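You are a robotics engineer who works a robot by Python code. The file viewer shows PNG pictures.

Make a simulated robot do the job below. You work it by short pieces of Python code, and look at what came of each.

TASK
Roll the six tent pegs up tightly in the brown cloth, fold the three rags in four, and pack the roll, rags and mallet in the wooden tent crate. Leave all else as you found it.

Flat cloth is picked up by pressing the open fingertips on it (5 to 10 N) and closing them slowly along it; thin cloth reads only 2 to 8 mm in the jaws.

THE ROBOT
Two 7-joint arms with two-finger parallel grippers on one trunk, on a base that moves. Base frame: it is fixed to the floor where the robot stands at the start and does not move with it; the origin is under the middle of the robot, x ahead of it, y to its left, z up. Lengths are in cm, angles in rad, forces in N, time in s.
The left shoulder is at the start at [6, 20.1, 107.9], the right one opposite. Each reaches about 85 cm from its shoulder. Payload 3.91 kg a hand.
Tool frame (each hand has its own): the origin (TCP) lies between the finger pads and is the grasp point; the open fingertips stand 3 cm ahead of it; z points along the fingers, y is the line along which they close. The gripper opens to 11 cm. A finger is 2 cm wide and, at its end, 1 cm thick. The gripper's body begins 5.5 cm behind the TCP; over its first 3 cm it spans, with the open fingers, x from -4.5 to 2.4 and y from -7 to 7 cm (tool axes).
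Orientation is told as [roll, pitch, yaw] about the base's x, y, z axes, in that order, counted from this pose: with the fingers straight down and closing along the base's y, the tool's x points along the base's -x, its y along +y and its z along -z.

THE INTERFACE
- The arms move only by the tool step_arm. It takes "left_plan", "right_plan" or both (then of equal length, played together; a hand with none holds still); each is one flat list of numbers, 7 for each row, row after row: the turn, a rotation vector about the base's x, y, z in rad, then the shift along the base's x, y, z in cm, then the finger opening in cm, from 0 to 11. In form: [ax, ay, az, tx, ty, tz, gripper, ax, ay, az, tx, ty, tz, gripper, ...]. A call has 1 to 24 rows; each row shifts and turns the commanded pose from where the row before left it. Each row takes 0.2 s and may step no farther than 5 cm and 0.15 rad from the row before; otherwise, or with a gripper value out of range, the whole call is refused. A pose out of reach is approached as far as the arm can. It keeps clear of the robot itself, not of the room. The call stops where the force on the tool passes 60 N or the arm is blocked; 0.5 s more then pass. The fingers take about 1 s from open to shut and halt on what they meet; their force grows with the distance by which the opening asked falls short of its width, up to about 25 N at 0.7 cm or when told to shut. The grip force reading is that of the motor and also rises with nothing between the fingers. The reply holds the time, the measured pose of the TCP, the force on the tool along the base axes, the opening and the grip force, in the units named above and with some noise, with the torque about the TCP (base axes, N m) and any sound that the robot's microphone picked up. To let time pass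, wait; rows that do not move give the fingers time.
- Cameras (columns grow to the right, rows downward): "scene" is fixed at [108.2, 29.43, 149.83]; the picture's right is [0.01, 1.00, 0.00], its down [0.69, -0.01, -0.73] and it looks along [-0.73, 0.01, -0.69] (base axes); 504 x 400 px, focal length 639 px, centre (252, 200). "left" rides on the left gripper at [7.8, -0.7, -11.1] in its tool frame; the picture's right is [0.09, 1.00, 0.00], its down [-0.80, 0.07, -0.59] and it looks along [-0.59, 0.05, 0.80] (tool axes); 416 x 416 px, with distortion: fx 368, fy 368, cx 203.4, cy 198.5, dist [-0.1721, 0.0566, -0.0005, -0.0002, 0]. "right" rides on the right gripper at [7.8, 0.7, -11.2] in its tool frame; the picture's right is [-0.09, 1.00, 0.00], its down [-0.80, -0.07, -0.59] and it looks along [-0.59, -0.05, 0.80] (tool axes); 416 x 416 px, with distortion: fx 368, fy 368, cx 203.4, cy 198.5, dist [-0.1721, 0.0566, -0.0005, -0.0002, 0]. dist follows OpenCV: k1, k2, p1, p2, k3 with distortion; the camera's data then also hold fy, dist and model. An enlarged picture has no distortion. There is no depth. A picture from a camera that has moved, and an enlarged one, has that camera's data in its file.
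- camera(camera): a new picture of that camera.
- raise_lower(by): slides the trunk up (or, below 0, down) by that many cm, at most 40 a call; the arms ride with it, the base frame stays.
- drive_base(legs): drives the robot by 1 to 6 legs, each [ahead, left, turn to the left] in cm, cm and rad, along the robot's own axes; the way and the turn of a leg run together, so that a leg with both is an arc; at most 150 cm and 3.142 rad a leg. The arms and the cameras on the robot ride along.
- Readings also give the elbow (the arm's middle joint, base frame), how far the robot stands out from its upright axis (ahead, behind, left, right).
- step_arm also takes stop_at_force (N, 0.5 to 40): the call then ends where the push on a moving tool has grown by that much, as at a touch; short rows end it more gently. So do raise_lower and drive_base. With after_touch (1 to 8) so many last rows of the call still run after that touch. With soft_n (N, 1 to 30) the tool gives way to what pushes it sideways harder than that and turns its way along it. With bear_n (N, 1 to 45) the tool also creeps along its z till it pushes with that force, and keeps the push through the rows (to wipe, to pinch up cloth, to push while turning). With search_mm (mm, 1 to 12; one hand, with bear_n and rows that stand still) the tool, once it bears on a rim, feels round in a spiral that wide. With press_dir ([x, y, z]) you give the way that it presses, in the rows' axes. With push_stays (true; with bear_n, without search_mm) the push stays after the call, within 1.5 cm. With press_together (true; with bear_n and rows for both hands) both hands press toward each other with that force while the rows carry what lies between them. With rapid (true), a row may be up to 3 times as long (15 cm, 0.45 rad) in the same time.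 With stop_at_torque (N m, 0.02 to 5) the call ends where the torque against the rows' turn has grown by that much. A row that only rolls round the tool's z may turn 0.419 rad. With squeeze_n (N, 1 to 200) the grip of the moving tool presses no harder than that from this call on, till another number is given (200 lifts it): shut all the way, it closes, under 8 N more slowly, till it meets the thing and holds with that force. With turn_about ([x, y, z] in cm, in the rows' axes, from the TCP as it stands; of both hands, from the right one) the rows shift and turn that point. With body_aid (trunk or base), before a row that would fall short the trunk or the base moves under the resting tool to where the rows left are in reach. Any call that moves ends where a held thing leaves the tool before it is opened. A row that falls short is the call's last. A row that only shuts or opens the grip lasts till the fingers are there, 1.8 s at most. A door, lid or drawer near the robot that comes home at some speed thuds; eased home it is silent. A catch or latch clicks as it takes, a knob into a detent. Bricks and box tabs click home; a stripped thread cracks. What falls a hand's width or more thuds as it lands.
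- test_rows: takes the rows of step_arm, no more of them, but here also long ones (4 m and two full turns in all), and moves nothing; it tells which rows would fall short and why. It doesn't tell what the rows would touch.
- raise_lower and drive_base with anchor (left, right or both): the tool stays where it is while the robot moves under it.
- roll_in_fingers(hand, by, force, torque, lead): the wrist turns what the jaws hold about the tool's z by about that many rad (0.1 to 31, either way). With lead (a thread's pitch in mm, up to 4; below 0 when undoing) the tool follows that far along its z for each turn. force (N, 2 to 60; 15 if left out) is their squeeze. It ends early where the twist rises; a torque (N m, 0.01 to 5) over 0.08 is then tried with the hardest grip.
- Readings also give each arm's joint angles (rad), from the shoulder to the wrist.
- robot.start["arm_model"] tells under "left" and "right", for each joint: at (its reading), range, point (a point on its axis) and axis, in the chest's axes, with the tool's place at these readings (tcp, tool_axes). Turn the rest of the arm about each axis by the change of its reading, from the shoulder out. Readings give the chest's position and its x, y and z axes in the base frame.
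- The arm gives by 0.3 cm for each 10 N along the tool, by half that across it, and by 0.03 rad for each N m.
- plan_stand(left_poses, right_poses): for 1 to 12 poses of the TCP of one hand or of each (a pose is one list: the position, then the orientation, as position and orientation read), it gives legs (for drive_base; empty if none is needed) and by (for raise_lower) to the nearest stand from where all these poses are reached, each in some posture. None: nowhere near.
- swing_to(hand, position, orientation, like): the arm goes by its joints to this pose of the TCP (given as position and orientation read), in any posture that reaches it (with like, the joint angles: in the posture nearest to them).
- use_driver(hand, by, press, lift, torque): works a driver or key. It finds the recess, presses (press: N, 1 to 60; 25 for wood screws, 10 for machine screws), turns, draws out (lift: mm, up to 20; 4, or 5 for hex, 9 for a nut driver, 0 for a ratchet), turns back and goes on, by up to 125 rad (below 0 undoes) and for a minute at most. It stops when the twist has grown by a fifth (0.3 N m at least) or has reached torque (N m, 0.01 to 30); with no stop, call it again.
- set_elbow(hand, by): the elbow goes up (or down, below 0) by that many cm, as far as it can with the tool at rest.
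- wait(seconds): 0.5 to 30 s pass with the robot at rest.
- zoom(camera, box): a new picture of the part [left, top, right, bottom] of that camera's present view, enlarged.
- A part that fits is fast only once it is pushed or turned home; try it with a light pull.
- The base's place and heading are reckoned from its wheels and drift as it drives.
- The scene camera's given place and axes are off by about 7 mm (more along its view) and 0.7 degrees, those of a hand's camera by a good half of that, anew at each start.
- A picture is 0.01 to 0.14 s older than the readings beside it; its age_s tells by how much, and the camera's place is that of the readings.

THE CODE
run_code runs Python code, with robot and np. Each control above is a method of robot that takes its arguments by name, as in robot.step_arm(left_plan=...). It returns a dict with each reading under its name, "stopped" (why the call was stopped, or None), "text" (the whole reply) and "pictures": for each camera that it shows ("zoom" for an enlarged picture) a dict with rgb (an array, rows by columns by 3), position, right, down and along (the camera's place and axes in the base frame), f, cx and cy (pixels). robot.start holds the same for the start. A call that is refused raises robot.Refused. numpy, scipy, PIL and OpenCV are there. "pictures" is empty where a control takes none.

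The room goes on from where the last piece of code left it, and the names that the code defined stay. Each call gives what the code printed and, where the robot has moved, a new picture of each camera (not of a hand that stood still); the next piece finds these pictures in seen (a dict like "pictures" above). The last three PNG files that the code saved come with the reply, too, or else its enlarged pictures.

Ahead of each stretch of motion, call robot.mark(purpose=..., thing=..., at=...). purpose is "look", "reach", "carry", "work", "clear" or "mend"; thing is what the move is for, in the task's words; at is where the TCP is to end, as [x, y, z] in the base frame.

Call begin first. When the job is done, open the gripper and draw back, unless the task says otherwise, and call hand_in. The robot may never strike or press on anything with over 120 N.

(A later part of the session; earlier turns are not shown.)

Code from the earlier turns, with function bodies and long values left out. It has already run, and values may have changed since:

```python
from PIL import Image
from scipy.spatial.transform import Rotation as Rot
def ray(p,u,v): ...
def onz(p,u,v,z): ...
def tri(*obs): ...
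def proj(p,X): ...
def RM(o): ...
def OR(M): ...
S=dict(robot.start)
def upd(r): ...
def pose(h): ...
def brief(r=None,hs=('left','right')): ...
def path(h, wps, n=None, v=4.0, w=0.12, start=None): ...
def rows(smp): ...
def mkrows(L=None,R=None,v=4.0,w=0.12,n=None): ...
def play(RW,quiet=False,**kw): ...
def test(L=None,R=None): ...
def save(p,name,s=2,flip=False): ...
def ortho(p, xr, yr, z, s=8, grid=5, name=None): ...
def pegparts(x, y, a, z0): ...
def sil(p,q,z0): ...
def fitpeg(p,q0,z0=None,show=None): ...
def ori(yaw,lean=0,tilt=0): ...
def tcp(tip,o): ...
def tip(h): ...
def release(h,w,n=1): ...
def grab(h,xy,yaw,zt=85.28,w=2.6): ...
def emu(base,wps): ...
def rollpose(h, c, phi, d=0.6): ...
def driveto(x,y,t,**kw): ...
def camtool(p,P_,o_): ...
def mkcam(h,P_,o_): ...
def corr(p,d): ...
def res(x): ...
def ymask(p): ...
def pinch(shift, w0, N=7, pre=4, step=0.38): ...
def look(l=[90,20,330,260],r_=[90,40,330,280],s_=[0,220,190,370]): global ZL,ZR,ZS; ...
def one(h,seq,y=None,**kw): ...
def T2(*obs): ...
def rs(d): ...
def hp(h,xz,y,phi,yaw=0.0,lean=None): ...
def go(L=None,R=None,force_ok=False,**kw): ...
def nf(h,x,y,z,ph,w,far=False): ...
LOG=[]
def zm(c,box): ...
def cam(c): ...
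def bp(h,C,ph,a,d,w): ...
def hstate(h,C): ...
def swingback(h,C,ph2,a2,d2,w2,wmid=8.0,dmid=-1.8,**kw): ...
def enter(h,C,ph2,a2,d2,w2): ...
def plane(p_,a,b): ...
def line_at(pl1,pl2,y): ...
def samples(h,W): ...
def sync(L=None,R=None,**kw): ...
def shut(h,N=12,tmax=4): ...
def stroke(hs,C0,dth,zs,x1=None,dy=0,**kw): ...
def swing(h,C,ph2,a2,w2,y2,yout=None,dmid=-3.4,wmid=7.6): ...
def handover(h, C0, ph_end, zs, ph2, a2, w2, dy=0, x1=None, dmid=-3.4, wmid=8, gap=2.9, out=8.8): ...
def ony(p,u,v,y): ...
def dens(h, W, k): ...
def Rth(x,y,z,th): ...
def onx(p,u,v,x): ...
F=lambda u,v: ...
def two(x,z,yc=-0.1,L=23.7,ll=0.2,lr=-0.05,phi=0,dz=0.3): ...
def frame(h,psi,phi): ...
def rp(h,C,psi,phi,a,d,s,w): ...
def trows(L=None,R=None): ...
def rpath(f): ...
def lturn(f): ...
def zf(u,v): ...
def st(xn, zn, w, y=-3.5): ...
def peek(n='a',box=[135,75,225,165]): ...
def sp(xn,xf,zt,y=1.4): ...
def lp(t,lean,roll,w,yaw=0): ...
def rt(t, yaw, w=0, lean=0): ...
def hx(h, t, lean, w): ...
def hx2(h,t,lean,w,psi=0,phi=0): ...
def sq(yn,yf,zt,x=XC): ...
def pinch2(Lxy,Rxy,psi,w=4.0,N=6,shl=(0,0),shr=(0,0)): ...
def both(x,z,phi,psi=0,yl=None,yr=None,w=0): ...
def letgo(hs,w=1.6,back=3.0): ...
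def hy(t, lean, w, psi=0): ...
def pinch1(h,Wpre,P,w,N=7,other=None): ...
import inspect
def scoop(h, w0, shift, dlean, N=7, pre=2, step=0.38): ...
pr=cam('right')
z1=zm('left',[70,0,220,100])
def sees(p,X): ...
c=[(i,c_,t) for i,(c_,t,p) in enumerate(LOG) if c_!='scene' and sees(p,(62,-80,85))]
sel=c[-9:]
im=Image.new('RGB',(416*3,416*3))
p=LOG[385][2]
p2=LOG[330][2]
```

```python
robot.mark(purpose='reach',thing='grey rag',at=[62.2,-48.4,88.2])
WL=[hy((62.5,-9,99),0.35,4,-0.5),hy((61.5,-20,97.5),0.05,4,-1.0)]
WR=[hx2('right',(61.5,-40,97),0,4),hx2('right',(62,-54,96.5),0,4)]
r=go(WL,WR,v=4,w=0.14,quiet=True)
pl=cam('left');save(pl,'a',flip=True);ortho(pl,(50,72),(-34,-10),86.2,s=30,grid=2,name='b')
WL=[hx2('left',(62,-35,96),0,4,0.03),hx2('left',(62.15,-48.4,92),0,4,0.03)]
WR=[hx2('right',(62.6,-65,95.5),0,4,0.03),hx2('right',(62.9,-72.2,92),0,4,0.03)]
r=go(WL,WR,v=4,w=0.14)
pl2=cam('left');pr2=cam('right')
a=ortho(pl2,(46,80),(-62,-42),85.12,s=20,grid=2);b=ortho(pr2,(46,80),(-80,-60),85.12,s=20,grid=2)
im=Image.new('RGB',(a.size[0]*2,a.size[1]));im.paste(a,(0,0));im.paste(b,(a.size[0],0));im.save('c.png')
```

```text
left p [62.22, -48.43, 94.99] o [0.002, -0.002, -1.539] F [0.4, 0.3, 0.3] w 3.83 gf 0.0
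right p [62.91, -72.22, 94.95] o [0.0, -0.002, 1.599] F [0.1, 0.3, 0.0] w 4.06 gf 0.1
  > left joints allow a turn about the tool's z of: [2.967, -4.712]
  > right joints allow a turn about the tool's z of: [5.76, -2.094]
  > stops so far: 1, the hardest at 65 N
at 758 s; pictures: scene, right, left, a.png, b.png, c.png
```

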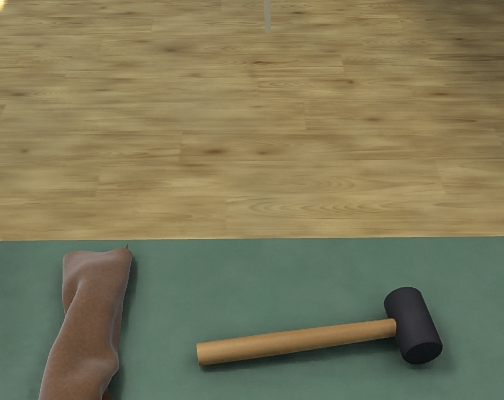

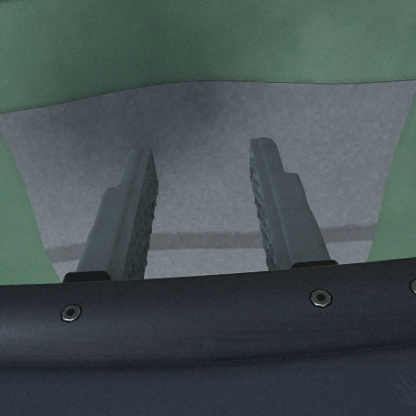

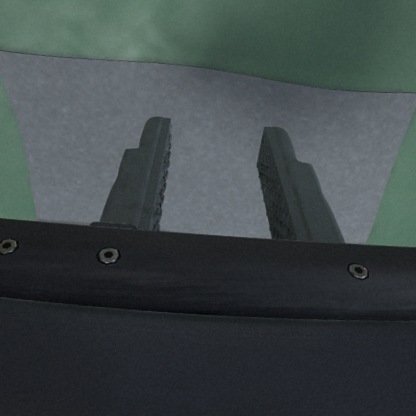

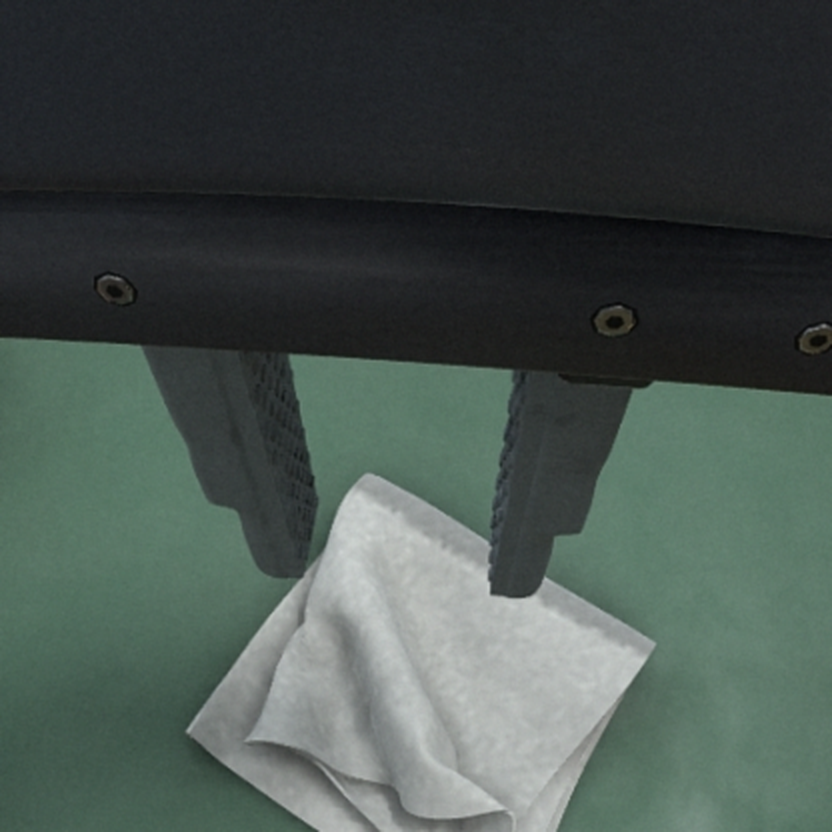

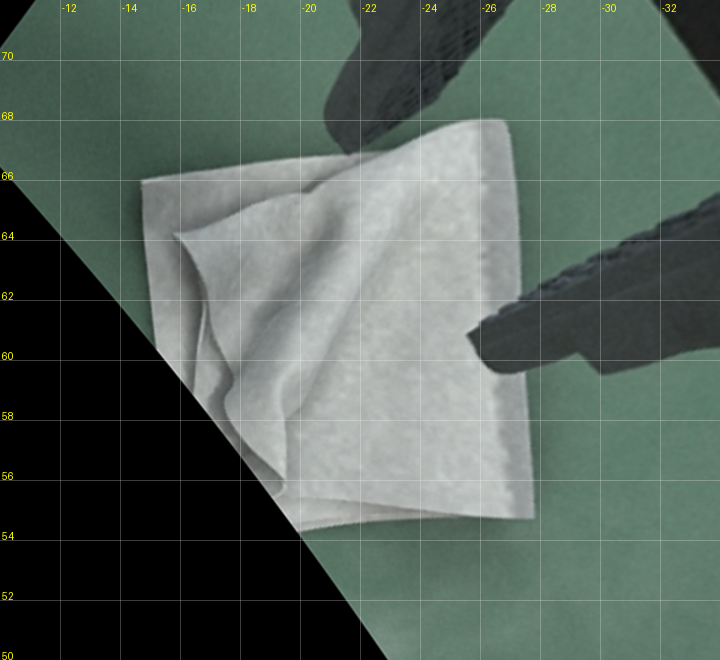

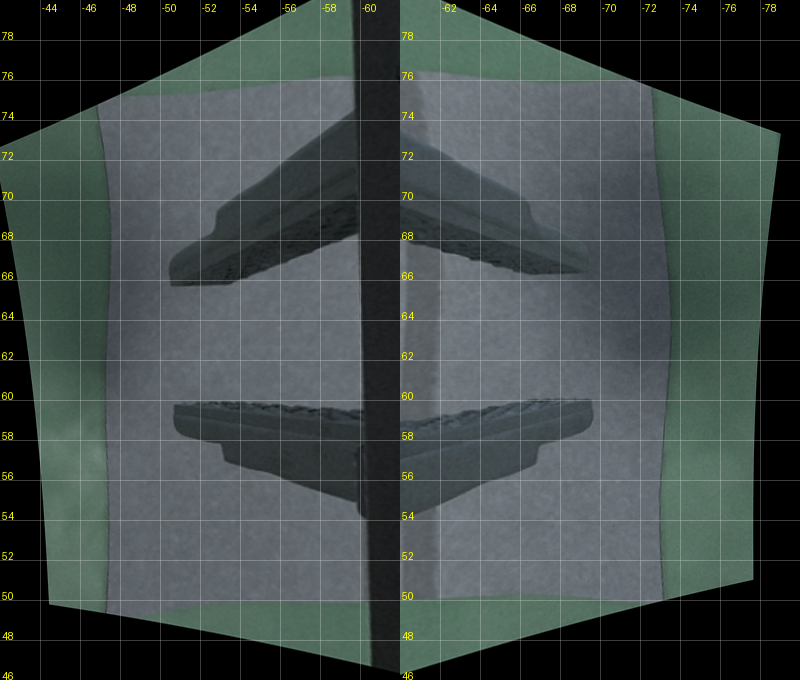

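```python
yL,yR=-48.6,-72.2
def bs(x,z,phi,dy,psi=0): return both(x,z,phi,psi,yL+dy,yR+dy)
up=[bs(62.4,88,0,0,0.02),bs(58,95,0.1,-2.5,0.01),bs(52,99,0.2,-6.5),bs(48.8,98.6,0.25,-8)]
down=[bs(49.2,96.7,0.3,-8),bs(52.2,93.7,0.4,-8),bs(55.6,90.3,0.58,-8),bs(58.6,87.6,0.75,-8),bs(59.6,86.6,0.8,-8)]
t=test([s[0] for s in up+down],[s[1] for s in up+down])
if 'every row is in reach' in t['text']:
    r=pinch2((62.35,yL),(62.9,yR),0.025)
    if min(S['left_gripper_width'],S['right_gripper_width'])>0.12:
        robot.mark(purpose='work',thing='grey rag (first fold)',at=[float(x) for x in down[-1][1][0]])
        r=go([s[0] for s in up],[s[1] for s in up],v=2.3)
    pl=cam('left');pr=cam('right');save(pl,'a',flip=True);save(pr,'b',flip=True)
    ortho(pr,(42,66),(-88,-66),85.05,s=25,grid=2,name='c')
```

```text
every row is in reach
left p [62.39, -48.68, 88.17] o [0.002, 0.002, -1.548] F [-0.3, 0.8, 7.9] w 0.26 gf 12.2
right p [62.97, -72.21, 88.16] o [0.0, 0.005, 1.6] F [-0.6, -0.4, 4.2] w 0.26 gf 8.5
  > left joints allow a turn about the tool's z of: [2.967, -4.712]
  > right joints allow a turn about the tool's z of: [5.76, -2.094]
  > stops so far: 1, the hardest at 65 N
left p [62.39, -48.68, 88.18] o [0.002, 0.002, -1.546] F [-0.1, 0.3, 4.1] w 0.23 gf 25.0
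right p [62.97, -72.21, 88.15] o [0.0, 0.005, 1.6] F [-0.8, -0.2, 4.8] w 0.23 gf 25.4
  > left joints allow a turn about the tool's z of: [2.967, -4.712]
  > right joints allow a turn about the tool's z of: [5.76, -2.094]
  > stops so far: 1, the hardest at 65 N
left p [49.51, -56.53, 101.37] o [-0.257, 0.0, -1.569] F [-0.6, 0.2, 0.5] w 0.23 gf 24.9
right p [49.52, -80.17, 101.3] o [0.25, 0.003, 1.567] F [0.2, 0.3, -0.2] w 0.23 gf 25.5
  > left joints allow a turn about the tool's z of: [3.142, -4.363]
  > right joints allow a turn about the tool's z of: [4.538, -1.92]
  > stops so far: 1, the hardest at 65 N
at 771 s; pictures: scene, right, left, a.png, b.png, c.png
```

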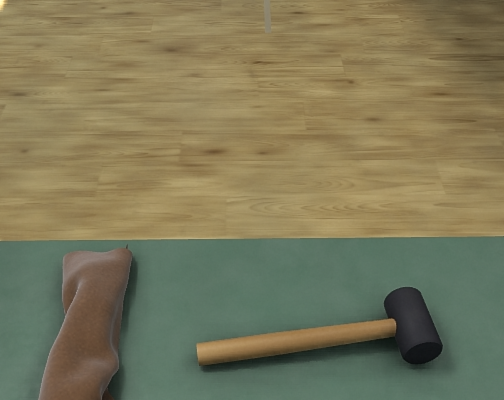

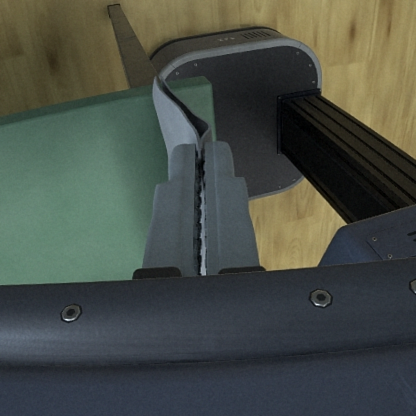

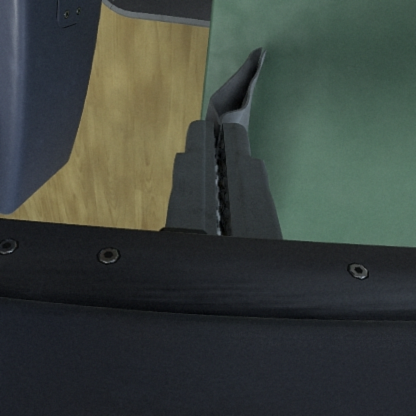

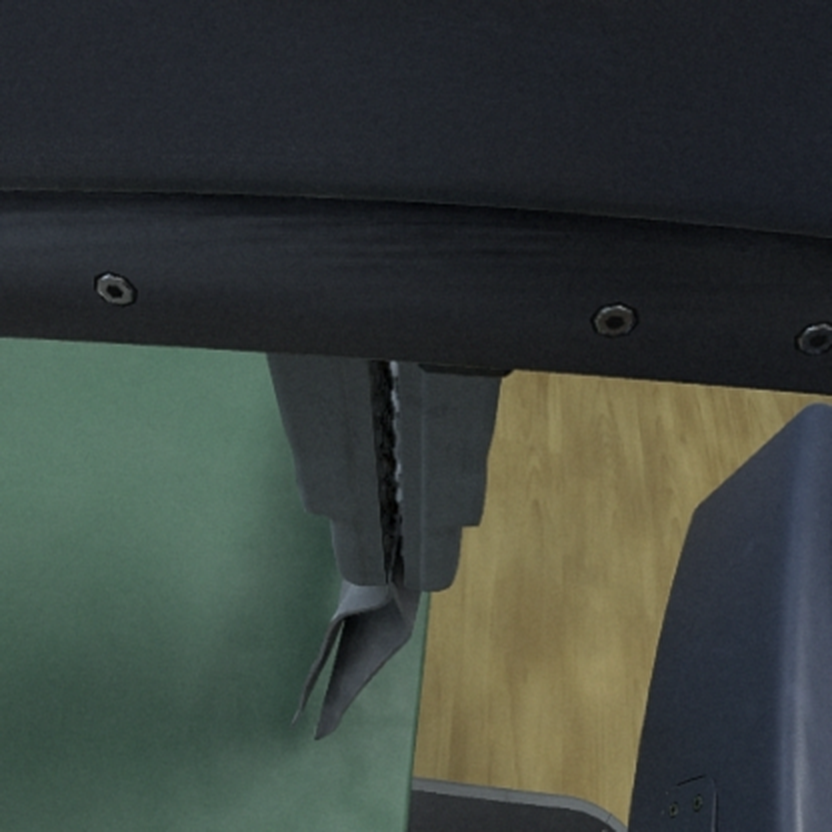

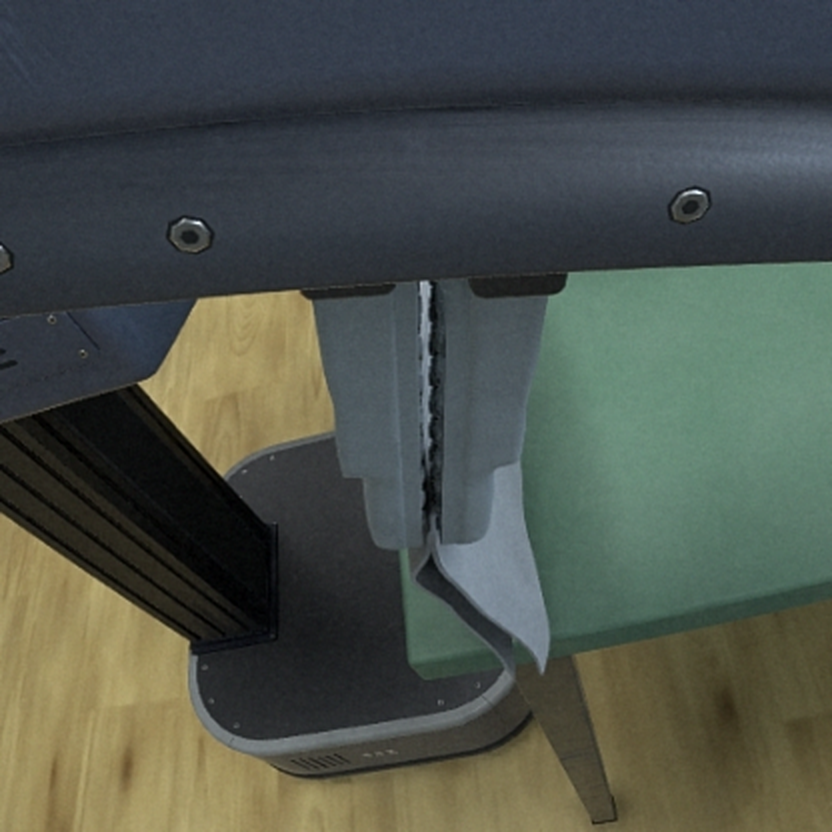

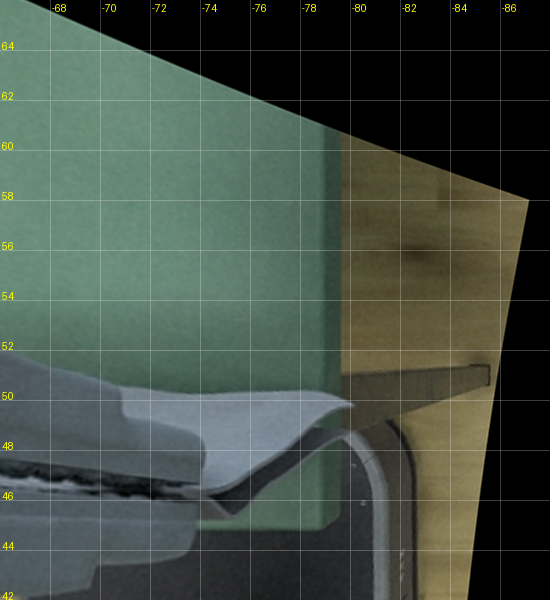

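```python
def unf(u,v,s=2,N=416): return (N-1-u/s,N-1-v/s)
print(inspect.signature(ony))
for uv in ((297,722),(320,738)): print(ony(pl,*unf(*uv),-55.3))
for uv in ((543,672),(512,672)): print(ony(pr,*unf(*uv),-81.5))
```

```text
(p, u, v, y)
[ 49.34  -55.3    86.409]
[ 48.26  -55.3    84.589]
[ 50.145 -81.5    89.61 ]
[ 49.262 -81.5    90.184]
at 771 s; pictures: none, as the robot has not moved
```

```python
dy=-8.4
down=[bs(49.6,96.7,0.28,dy),bs(52,95.2,0.36,dy),bs(54.6,92.2,0.5,dy),bs(57.1,89.3,0.65,dy),bs(59.2,87.3,0.77,dy),bs(60.1,86.6,0.8,dy)]
t=test([s[0] for s in down],[s[1] for s in down])
if 'every row is in reach' in t['text']:
    r=go([s[0] for s in down],[s[1] for s in down],v=1.6)
    pl=cam('left');pr=cam('right');save(pl,'a',flip=True);save(pr,'b',flip=True)
    ortho(pr,(42,66),(-88,-66),85.15,s=25,grid=2,name='c')
def sd(t,lean,w,yaw=0):
    # right hand closing along y (or upright when leaned); lean>0: body toward +y
    M=Rot.from_euler('x',-lean).as_matrix()@RM([0,0,yaw])
    return (np.array(t,float)-3*M[:,2],OR(M),w)
```

```text
every row is in reach
left p [62.29, -57.04, 88.58] o [-0.794, -0.002, -1.569] F [-1.8, 0.5, 0.0] w 0.23 gf 24.5
right p [62.18, -80.65, 88.68] o [0.798, 0.002, 1.574] F [0.2, -0.1, 0.4] w 0.26 gf 25.1
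  > left joints allow a turn about the tool's z of: [2.443, -4.014]
  > right joints allow a turn about the tool's z of: [5.585, -1.745]
  > stops so far: 1, the hardest at 65 N
at 776 s; pictures: scene, right, left, a.png, b.png, c.png
```

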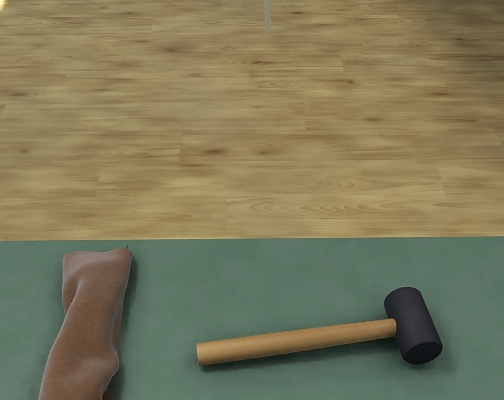

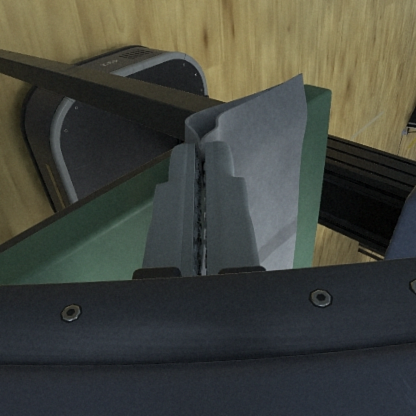

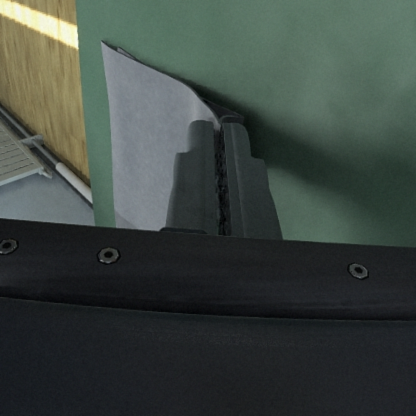

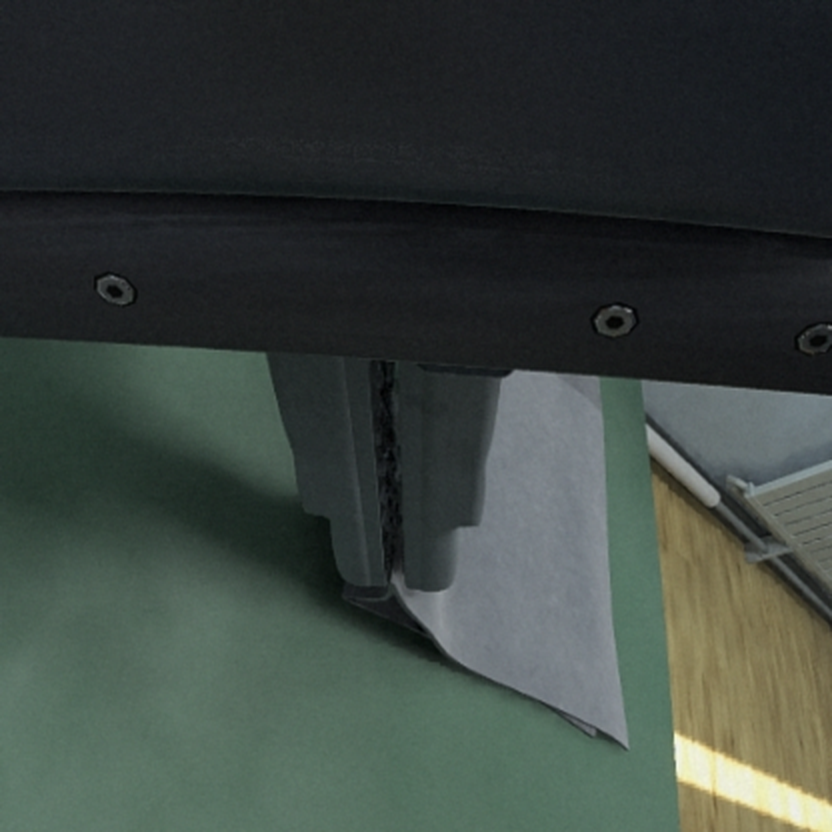

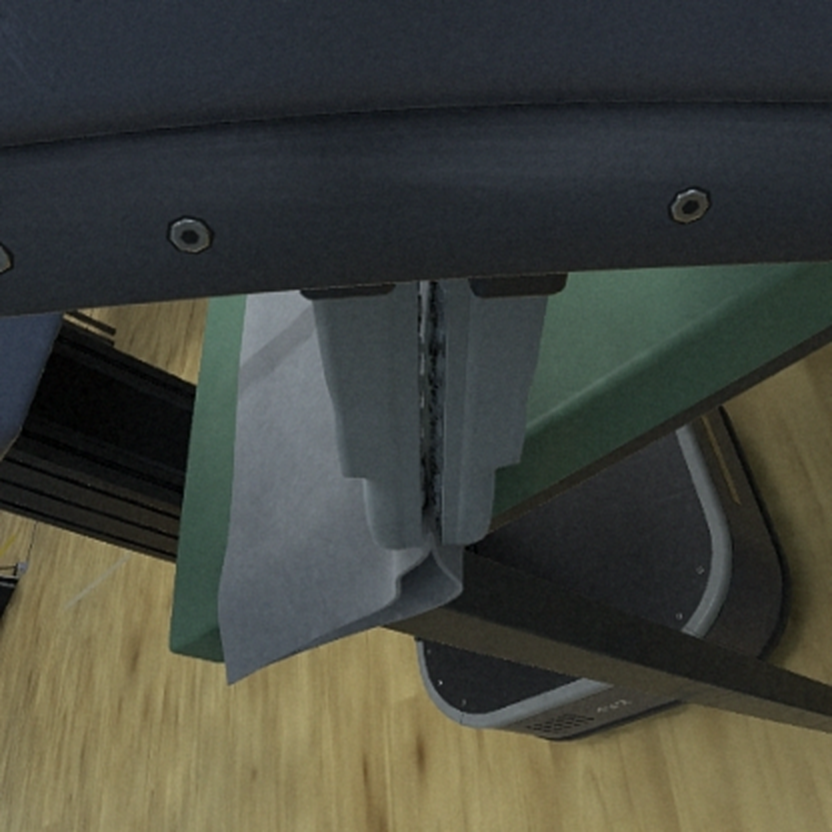

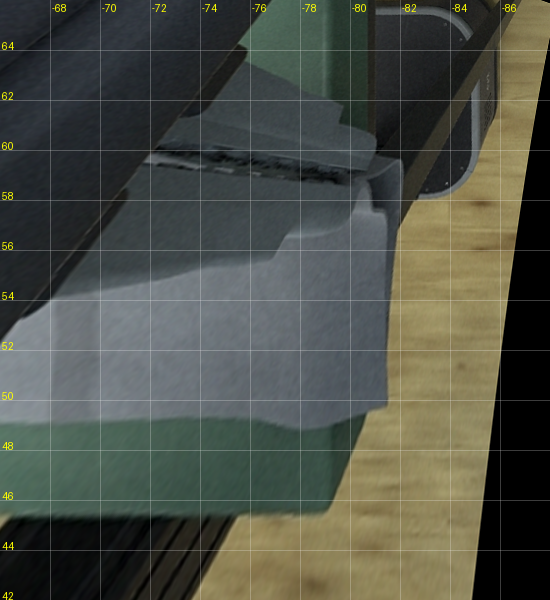

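```python
xg=55.6
pre=[hx2('right',(63,-81.5,90),-0.1,2.5,0,0.7),sd((60,-85.5,90),-0.7,3.2,0.7),sd((xg,-86,86.5),-1.3,3.5,0)]
gr=[sd((xg,-79.9,84.9),-1.4,3.5)]
ov=[sd((xg,-79,87.5),-1.15,0),sd((xg,-75,92.3),-0.65,0),sd((xg,-69,94.3),-0.1,0),sd((xg,-63.5,92.3),0.35,0),sd((xg,-60,89),0.62,0),sd((xg,-58.3,86.9),0.75,0)]
t=test(None,pre+gr);t=test(None,pre+gr+ov)
WL=[hx2('left',(64,-54,93),0,3,0,0.5),hx2('left',(70,-42,100),0,4,0,0),hy((77,-35,102),0,4,-0.8)]
t=test(WL,pre)
```

```text
every row is in reach
every row is in reach
every row is in reach
at 779 s; pictures: scene
```

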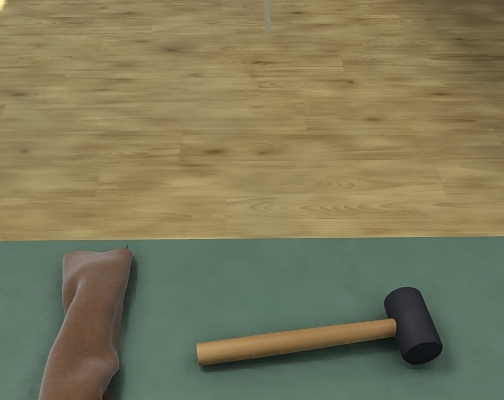

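```python
robot.mark(purpose='clear',thing='grey rag',at=[64,-81,91])
letgo(('left','right'))
robot.mark(purpose='reach',thing='grey rag (overhanging end)',at=[xg,-82.9,85.4])
r=go(WL,pre,v=3.5,w=0.14)
pl=cam('left');pr=cam('right');save(pl,'a',flip=True);save(pr,'b',flip=True)
print(pr['position'])
```

```text
left p [77.02, -34.99, 105.03] o [-0.005, 0.002, -0.803] F [0.2, 0.3, 0.3] w 4.12 gf 0.0
right p [55.62, -88.96, 87.23] o [1.302, 0.0, 0.002] F [-0.6, 0.4, 1.7] w 3.6 gf 0.0
  > left joints allow a turn about the tool's z of: [2.967, -4.014]
  > right joints allow a turn about the tool's z of: [4.363, -2.618]
  > stops so far: 1, the hardest at 65 N
[ 47.391 -99.247  90.842]
at 784 s; pictures: scene, right, left, a.png, b.png
```

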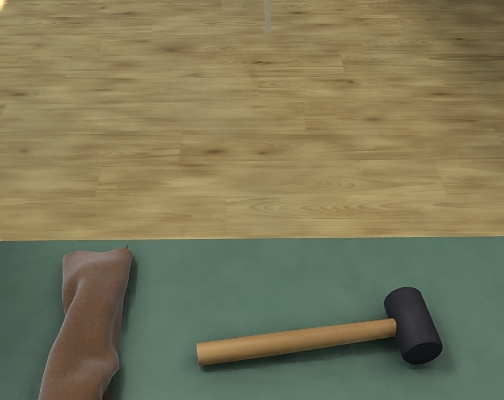

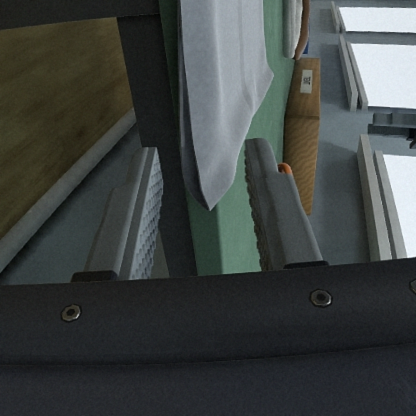

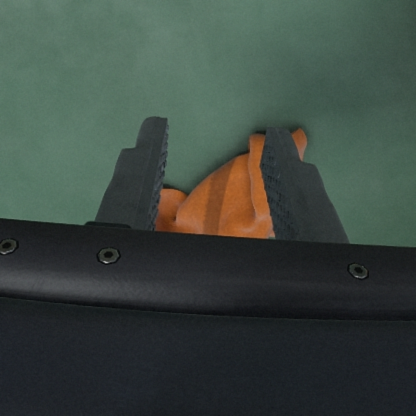

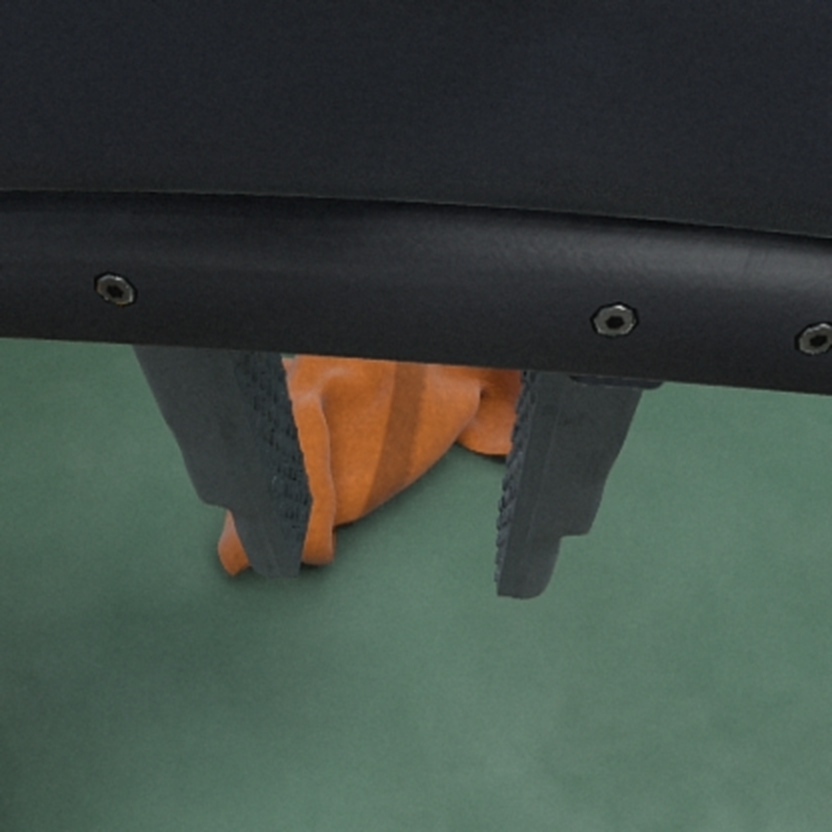

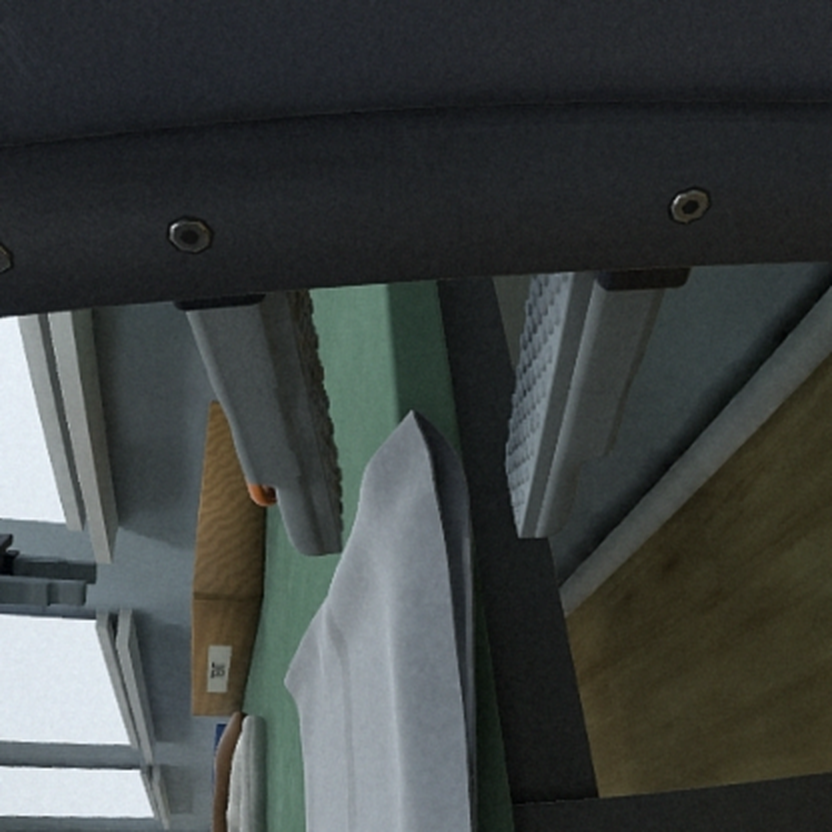

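```python
for uv in ((413,411),(450,560),(471,560),(465,700),(473,700),(470,825)): print(uv,ony(pr,*unf(*uv),-81.6))
for uv in ((387,290),(398,420)): print('edge',onz(pr,*unf(*uv),85.05))
print('far end fold',onz(pr,*unf(286,683),86.2))
z1=zm('right',[130,0,290,230]);save(z1,'a',s=2,flip=True)
```

```text
(413, 411) [ 61.96  -81.6    85.006]
(450, 560) [ 56.677 -81.6    84.376]
(471, 560) [ 56.703 -81.6    83.744]
(465, 700) [ 52.679 -81.6    84.434]
(473, 700) [ 52.675 -81.6    84.218]
(470, 825) [ 49.654 -81.6    84.682]
edge [ 69.352 -80.042  85.05 ]
edge [ 62.821 -79.995  85.05 ]
far end fold [ 61.408 -56.029  86.2  ]
at 784 s; pictures: a.png
```

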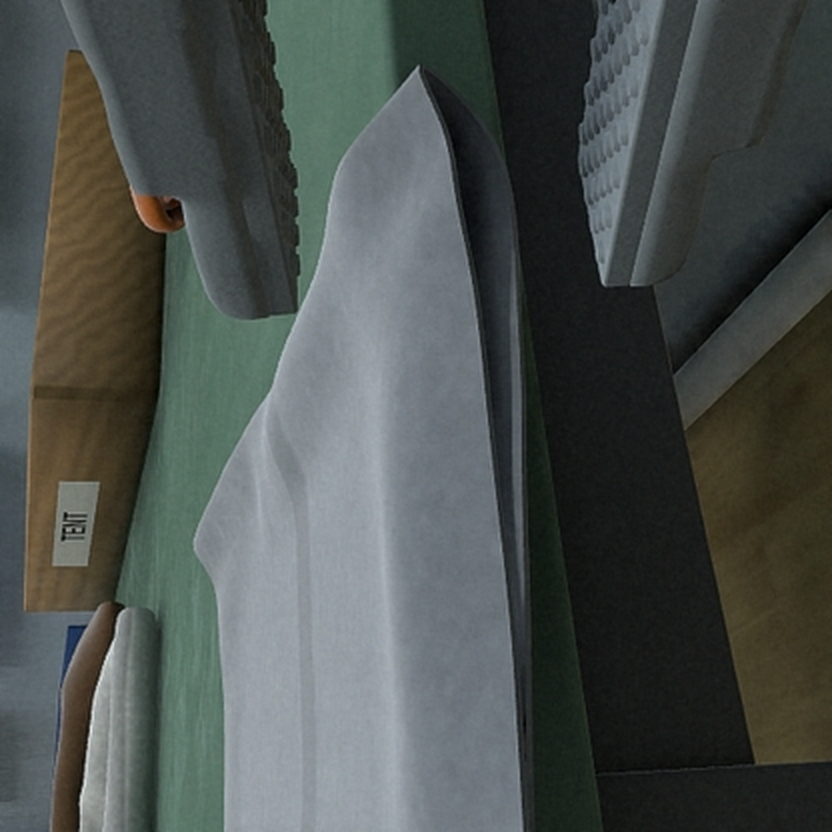

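```python
xg=55.1
r=go(None,[sd((xg,-82.8,85.0),-1.38,3.6),sd((xg,-79.75,84.9),-1.4,3.6)],v=1.2,stop_at_force=6)
if not r['stopped']:
    shut('right',20)
    ov1=[sd((xg,-79.7,87.3),-1.2,0),sd((xg,-75.3,92.1),-0.7,0),sd((xg,-69.3,94.2),-0.15,0)]
    ov2=[sd((xg,-63.8,92.4),0.3,0),sd((xg,-60.3,89.2),0.6,0),sd((xg,-58.4,86.9),0.75,0)]
    if S['right_gripper_width']>0.12:
        robot.mark(purpose='work',thing='grey rag (second fold)',at=[float(a) for a in ov2[-1][0]])
        r=go(None,ov1,v=2.0,w=0.13)
pr=cam('right');save(pr,'b',flip=True)
```

```text
right p [55.09, -82.62, 85.49] o [1.402, 0.005, -0.005] F [-0.5, 0.1, 1.7] w 3.6 gf 0.1
  > right joints allow a turn about the tool's z of: [4.538, -2.793]
  > stops so far: 1, the hardest at 65 N
right p [55.06, -82.6, 85.61] o [1.405, 0.0, -0.005] F [-0.6, 0.6, 5.8] w 0.29 gf 24.6
  > right joints allow a turn about the tool's z of: [4.538, -2.793]
  > stops so far: 1, the hardest at 65 N
right p [55.1, -69.77, 97.0] o [0.14, -0.002, 0.002] F [0.0, 0.1, 0.2] w 0.26 gf 24.9
  > right joints allow a turn about the tool's z of: [4.363, -3.665]
  > stops so far: 1, the hardest at 65 N
at 791 s; pictures: scene, right, b.png
```

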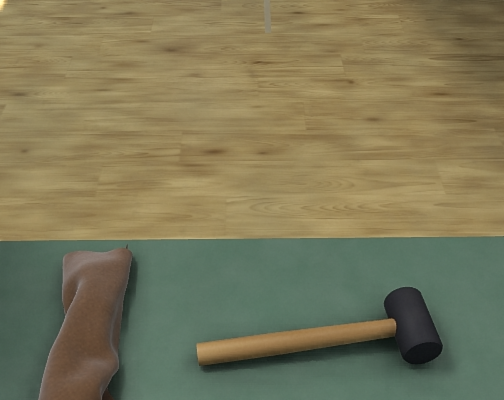

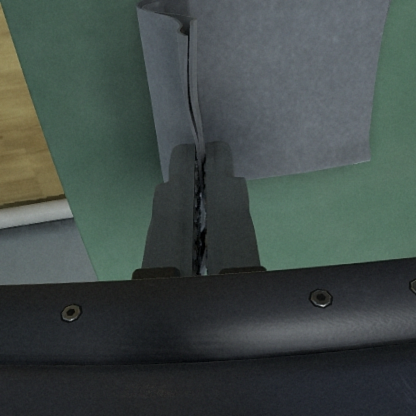

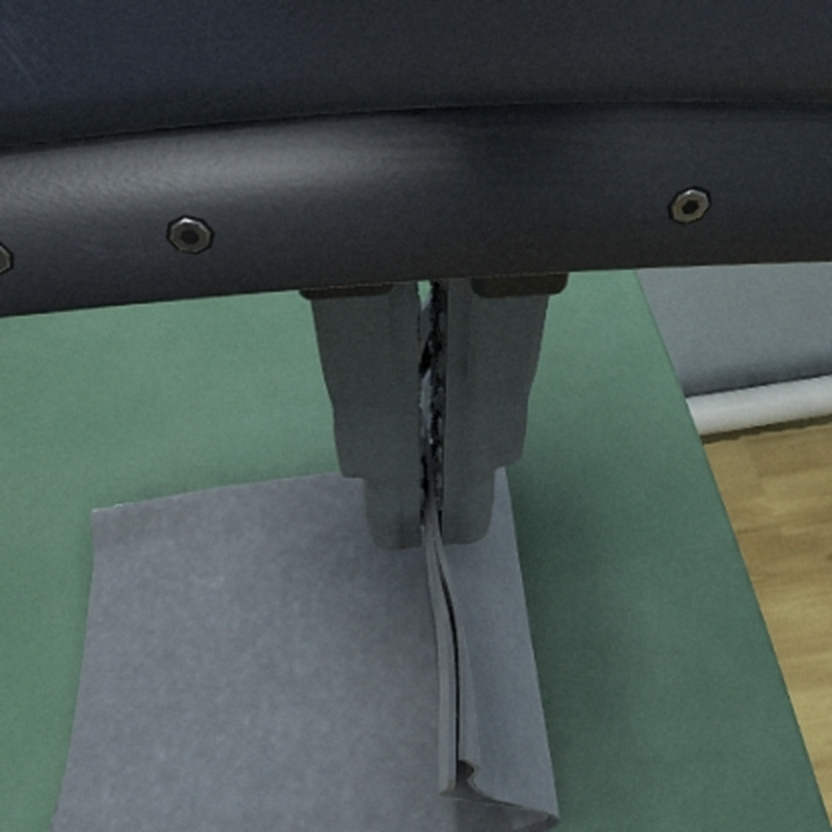

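```python
for uv in ((93,510),(88,640),(60,800)): print(onz(pr,*unf(*uv),85.4))
e=onz(pr,*unf(80,700),85.3);print(e)
yl=e[1]-2.7
ov2=[sd((xg,yl-5.4,92.4),0.3,0),sd((xg,yl-1.9,89.2),0.6,0),sd((xg,yl,86.9),0.75,0)]
print(yl)
if abs(yl+58.4)<1.2:
    r=go(None,ov2,v=1.8,w=0.12)
    pr=cam('right');save(pr,'b',flip=True);ortho(pr,(46,66),(-72,-50),85.6,s=30,grid=2,name='c')
```

```text
[ 62.295 -55.482  85.4  ]
[ 56.798 -56.21   85.4  ]
[ 51.363 -55.999  85.4  ]
[ 54.663 -56.174  85.3  ]
-58.87436946918396
right p [55.2, -56.86, 89.05] o [-0.745, 0.002, -0.003] F [0.3, -0.5, -0.9] w 0.26 gf 24.4
  > right joints allow a turn about the tool's z of: [2.618, -4.712]
  > stops so far: 1, the hardest at 65 N
at 795 s; pictures: scene, right, b.png, c.png
```

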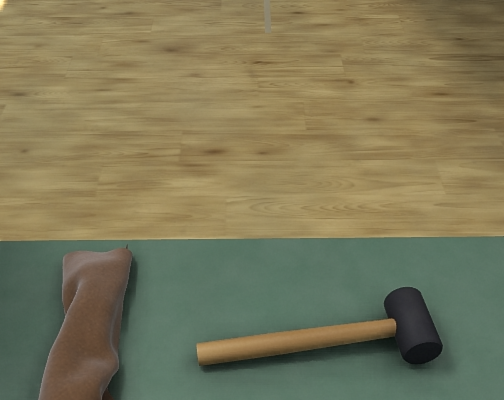

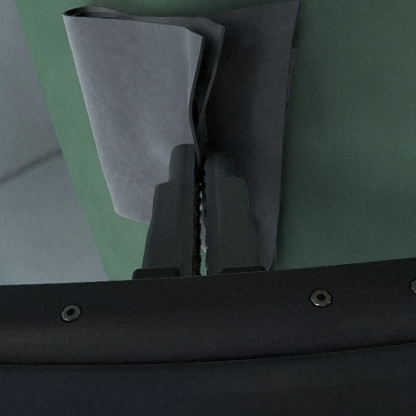

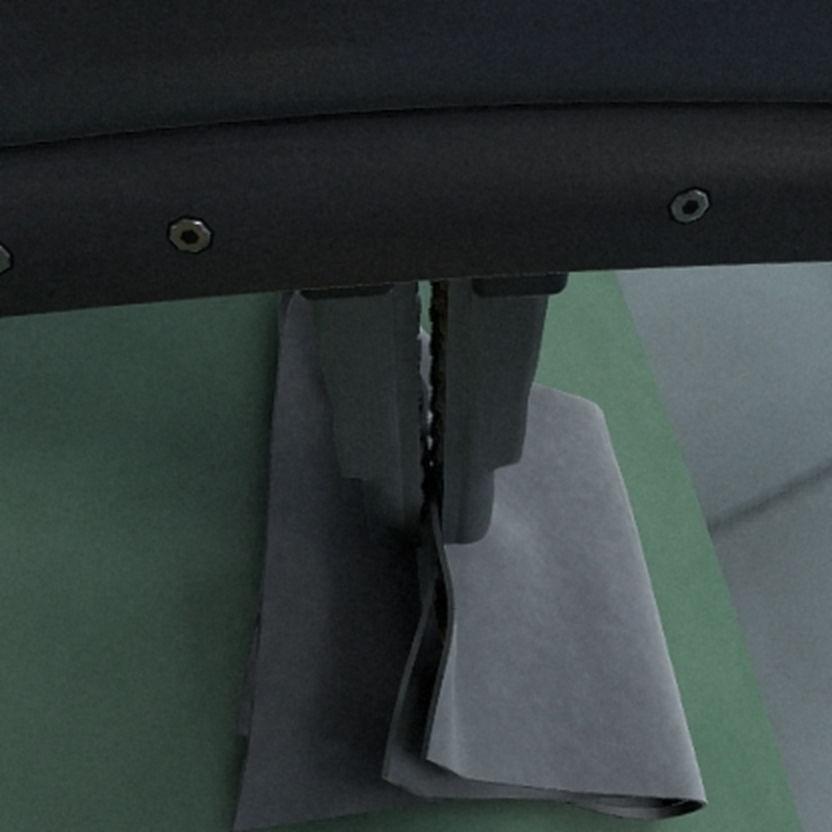

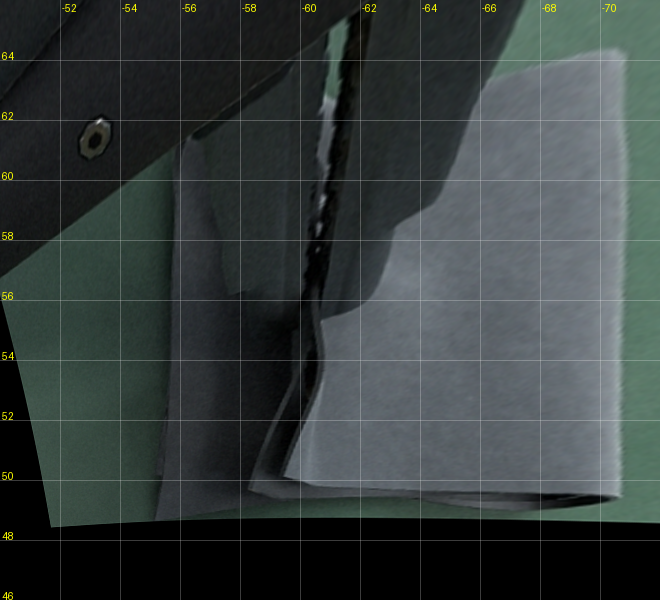

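```python
robot.mark(purpose='clear',thing='grey rag',at=[58,-58,100])
letgo(('right',),w=2.2,back=3.3)
r=go(None,[sd((55.5,-56.5,92.5),0.5,3),sd((58,-59,97),0.05,4,0.2)],v=3.2,w=0.14,quiet=True)
pr=cam('right');save(pr,'a',flip=True);ortho(pr,(46,66),(-72,-50),86,s=30,grid=2,name='b')
def gp(t,yaw,pitch,w,lean=0):
    # fingertip at t; yaw about z (0: camera toward the robot); pitch>0: fingers point forward (along the yawed x)
    M=Rot.from_euler('x',-lean).as_matrix()@Rot.from_euler('z',yaw).as_matrix()@Rot.from_euler('y',-pitch).as_matrix()@RM([0,0,0])
    return (np.array(t,float)-3*M[:,2],OR(M),w)
robot.mark(purpose='reach',thing='orange rag',at=[80,-53,102])
WR=[gp((68,-58,100),0.45,0.12,4),gp((82,-53,100),0.65,0.25,4)]
t=test(None,WR)
if 'every row is in reach' in t['text']:
    r=go(None,WR,v=4,w=0.14)
    pr=cam('right');save(pr,'c',flip=True)
```

```text
every row is in reach
right p [81.48, -53.41, 102.97] o [0.003, -0.248, 0.649] F [-0.5, 0.7, 0.1] w 4.03 gf 0.1
  > right joints allow a turn about the tool's z of: [4.014, -3.142]
  > stops so far: 1, the hardest at 65 N
at 800 s; pictures: scene, right, a.png, b.png, c.png
```

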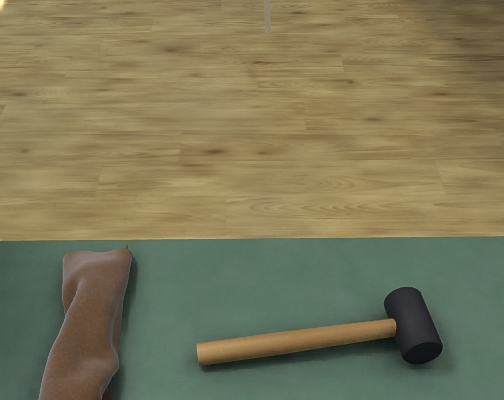

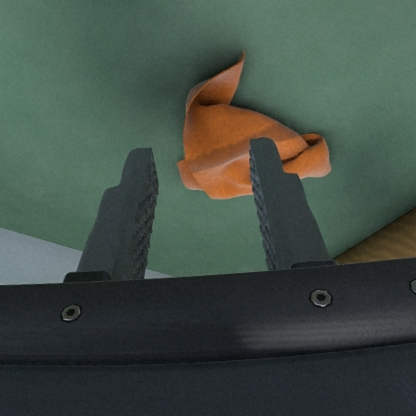

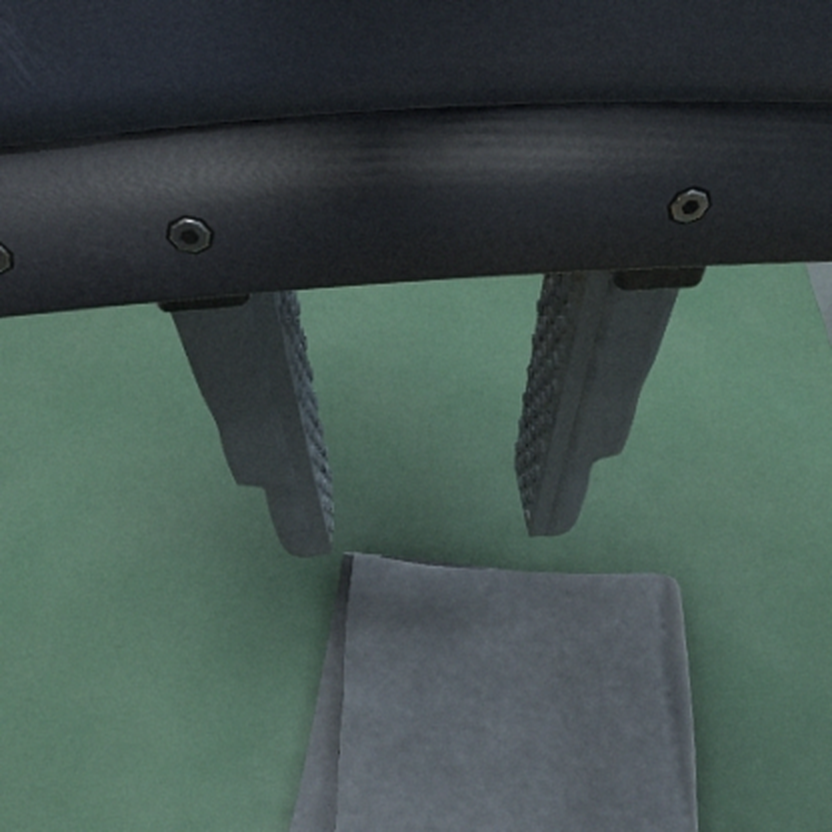

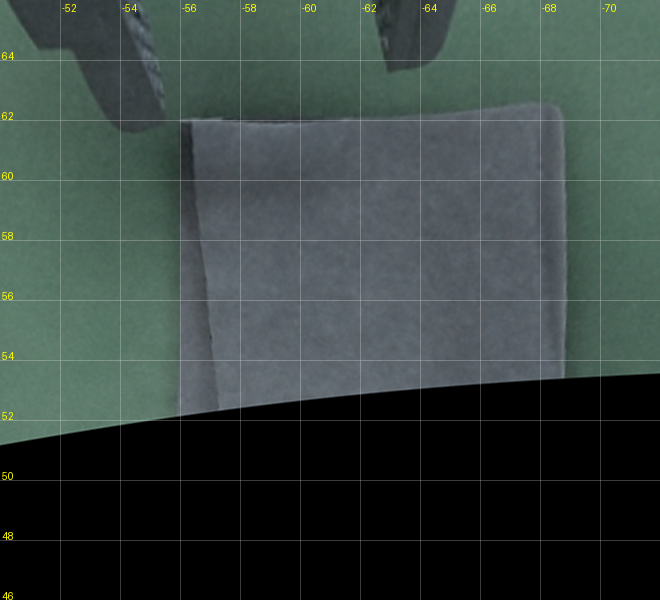

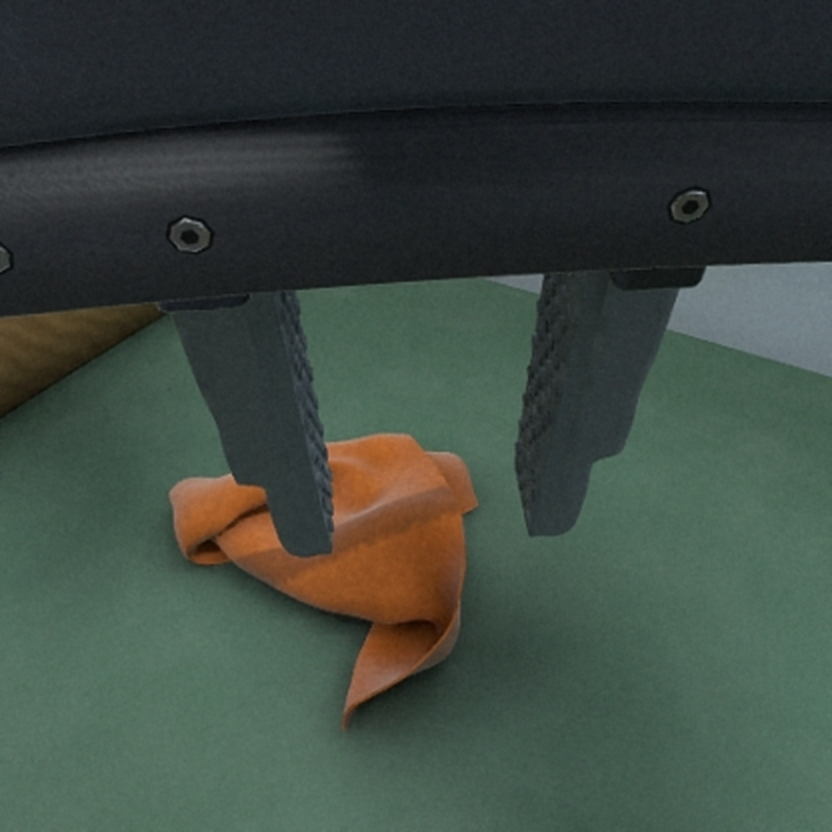

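```python
zr=zm('right',[160,40,340,220]);save(zr,'a',s=2,flip=True)
zl=zm('left',[140,100,320,260]);save(zl,'b',s=2,flip=True)
old=[p for c,t,p in LOG if c=='left' and abs(t-749)<1]
print(len(old),[p['f'] for p in old])
im=Image.fromarray(old[0]['rgb']).crop((10,90,110,200)).resize((800,880),Image.BICUBIC).rotate(180);im.save('c.png')
print(zr['position'],zl['position'],old[0]['position'])
```

```text
2 [368.0, 951.7]
[ 72.554 -59.266 111.502] [ 71.063 -30.225 116.419] [ 56.487  10.463 113.656]
at 800 s; pictures: a.png, b.png, c.png
```

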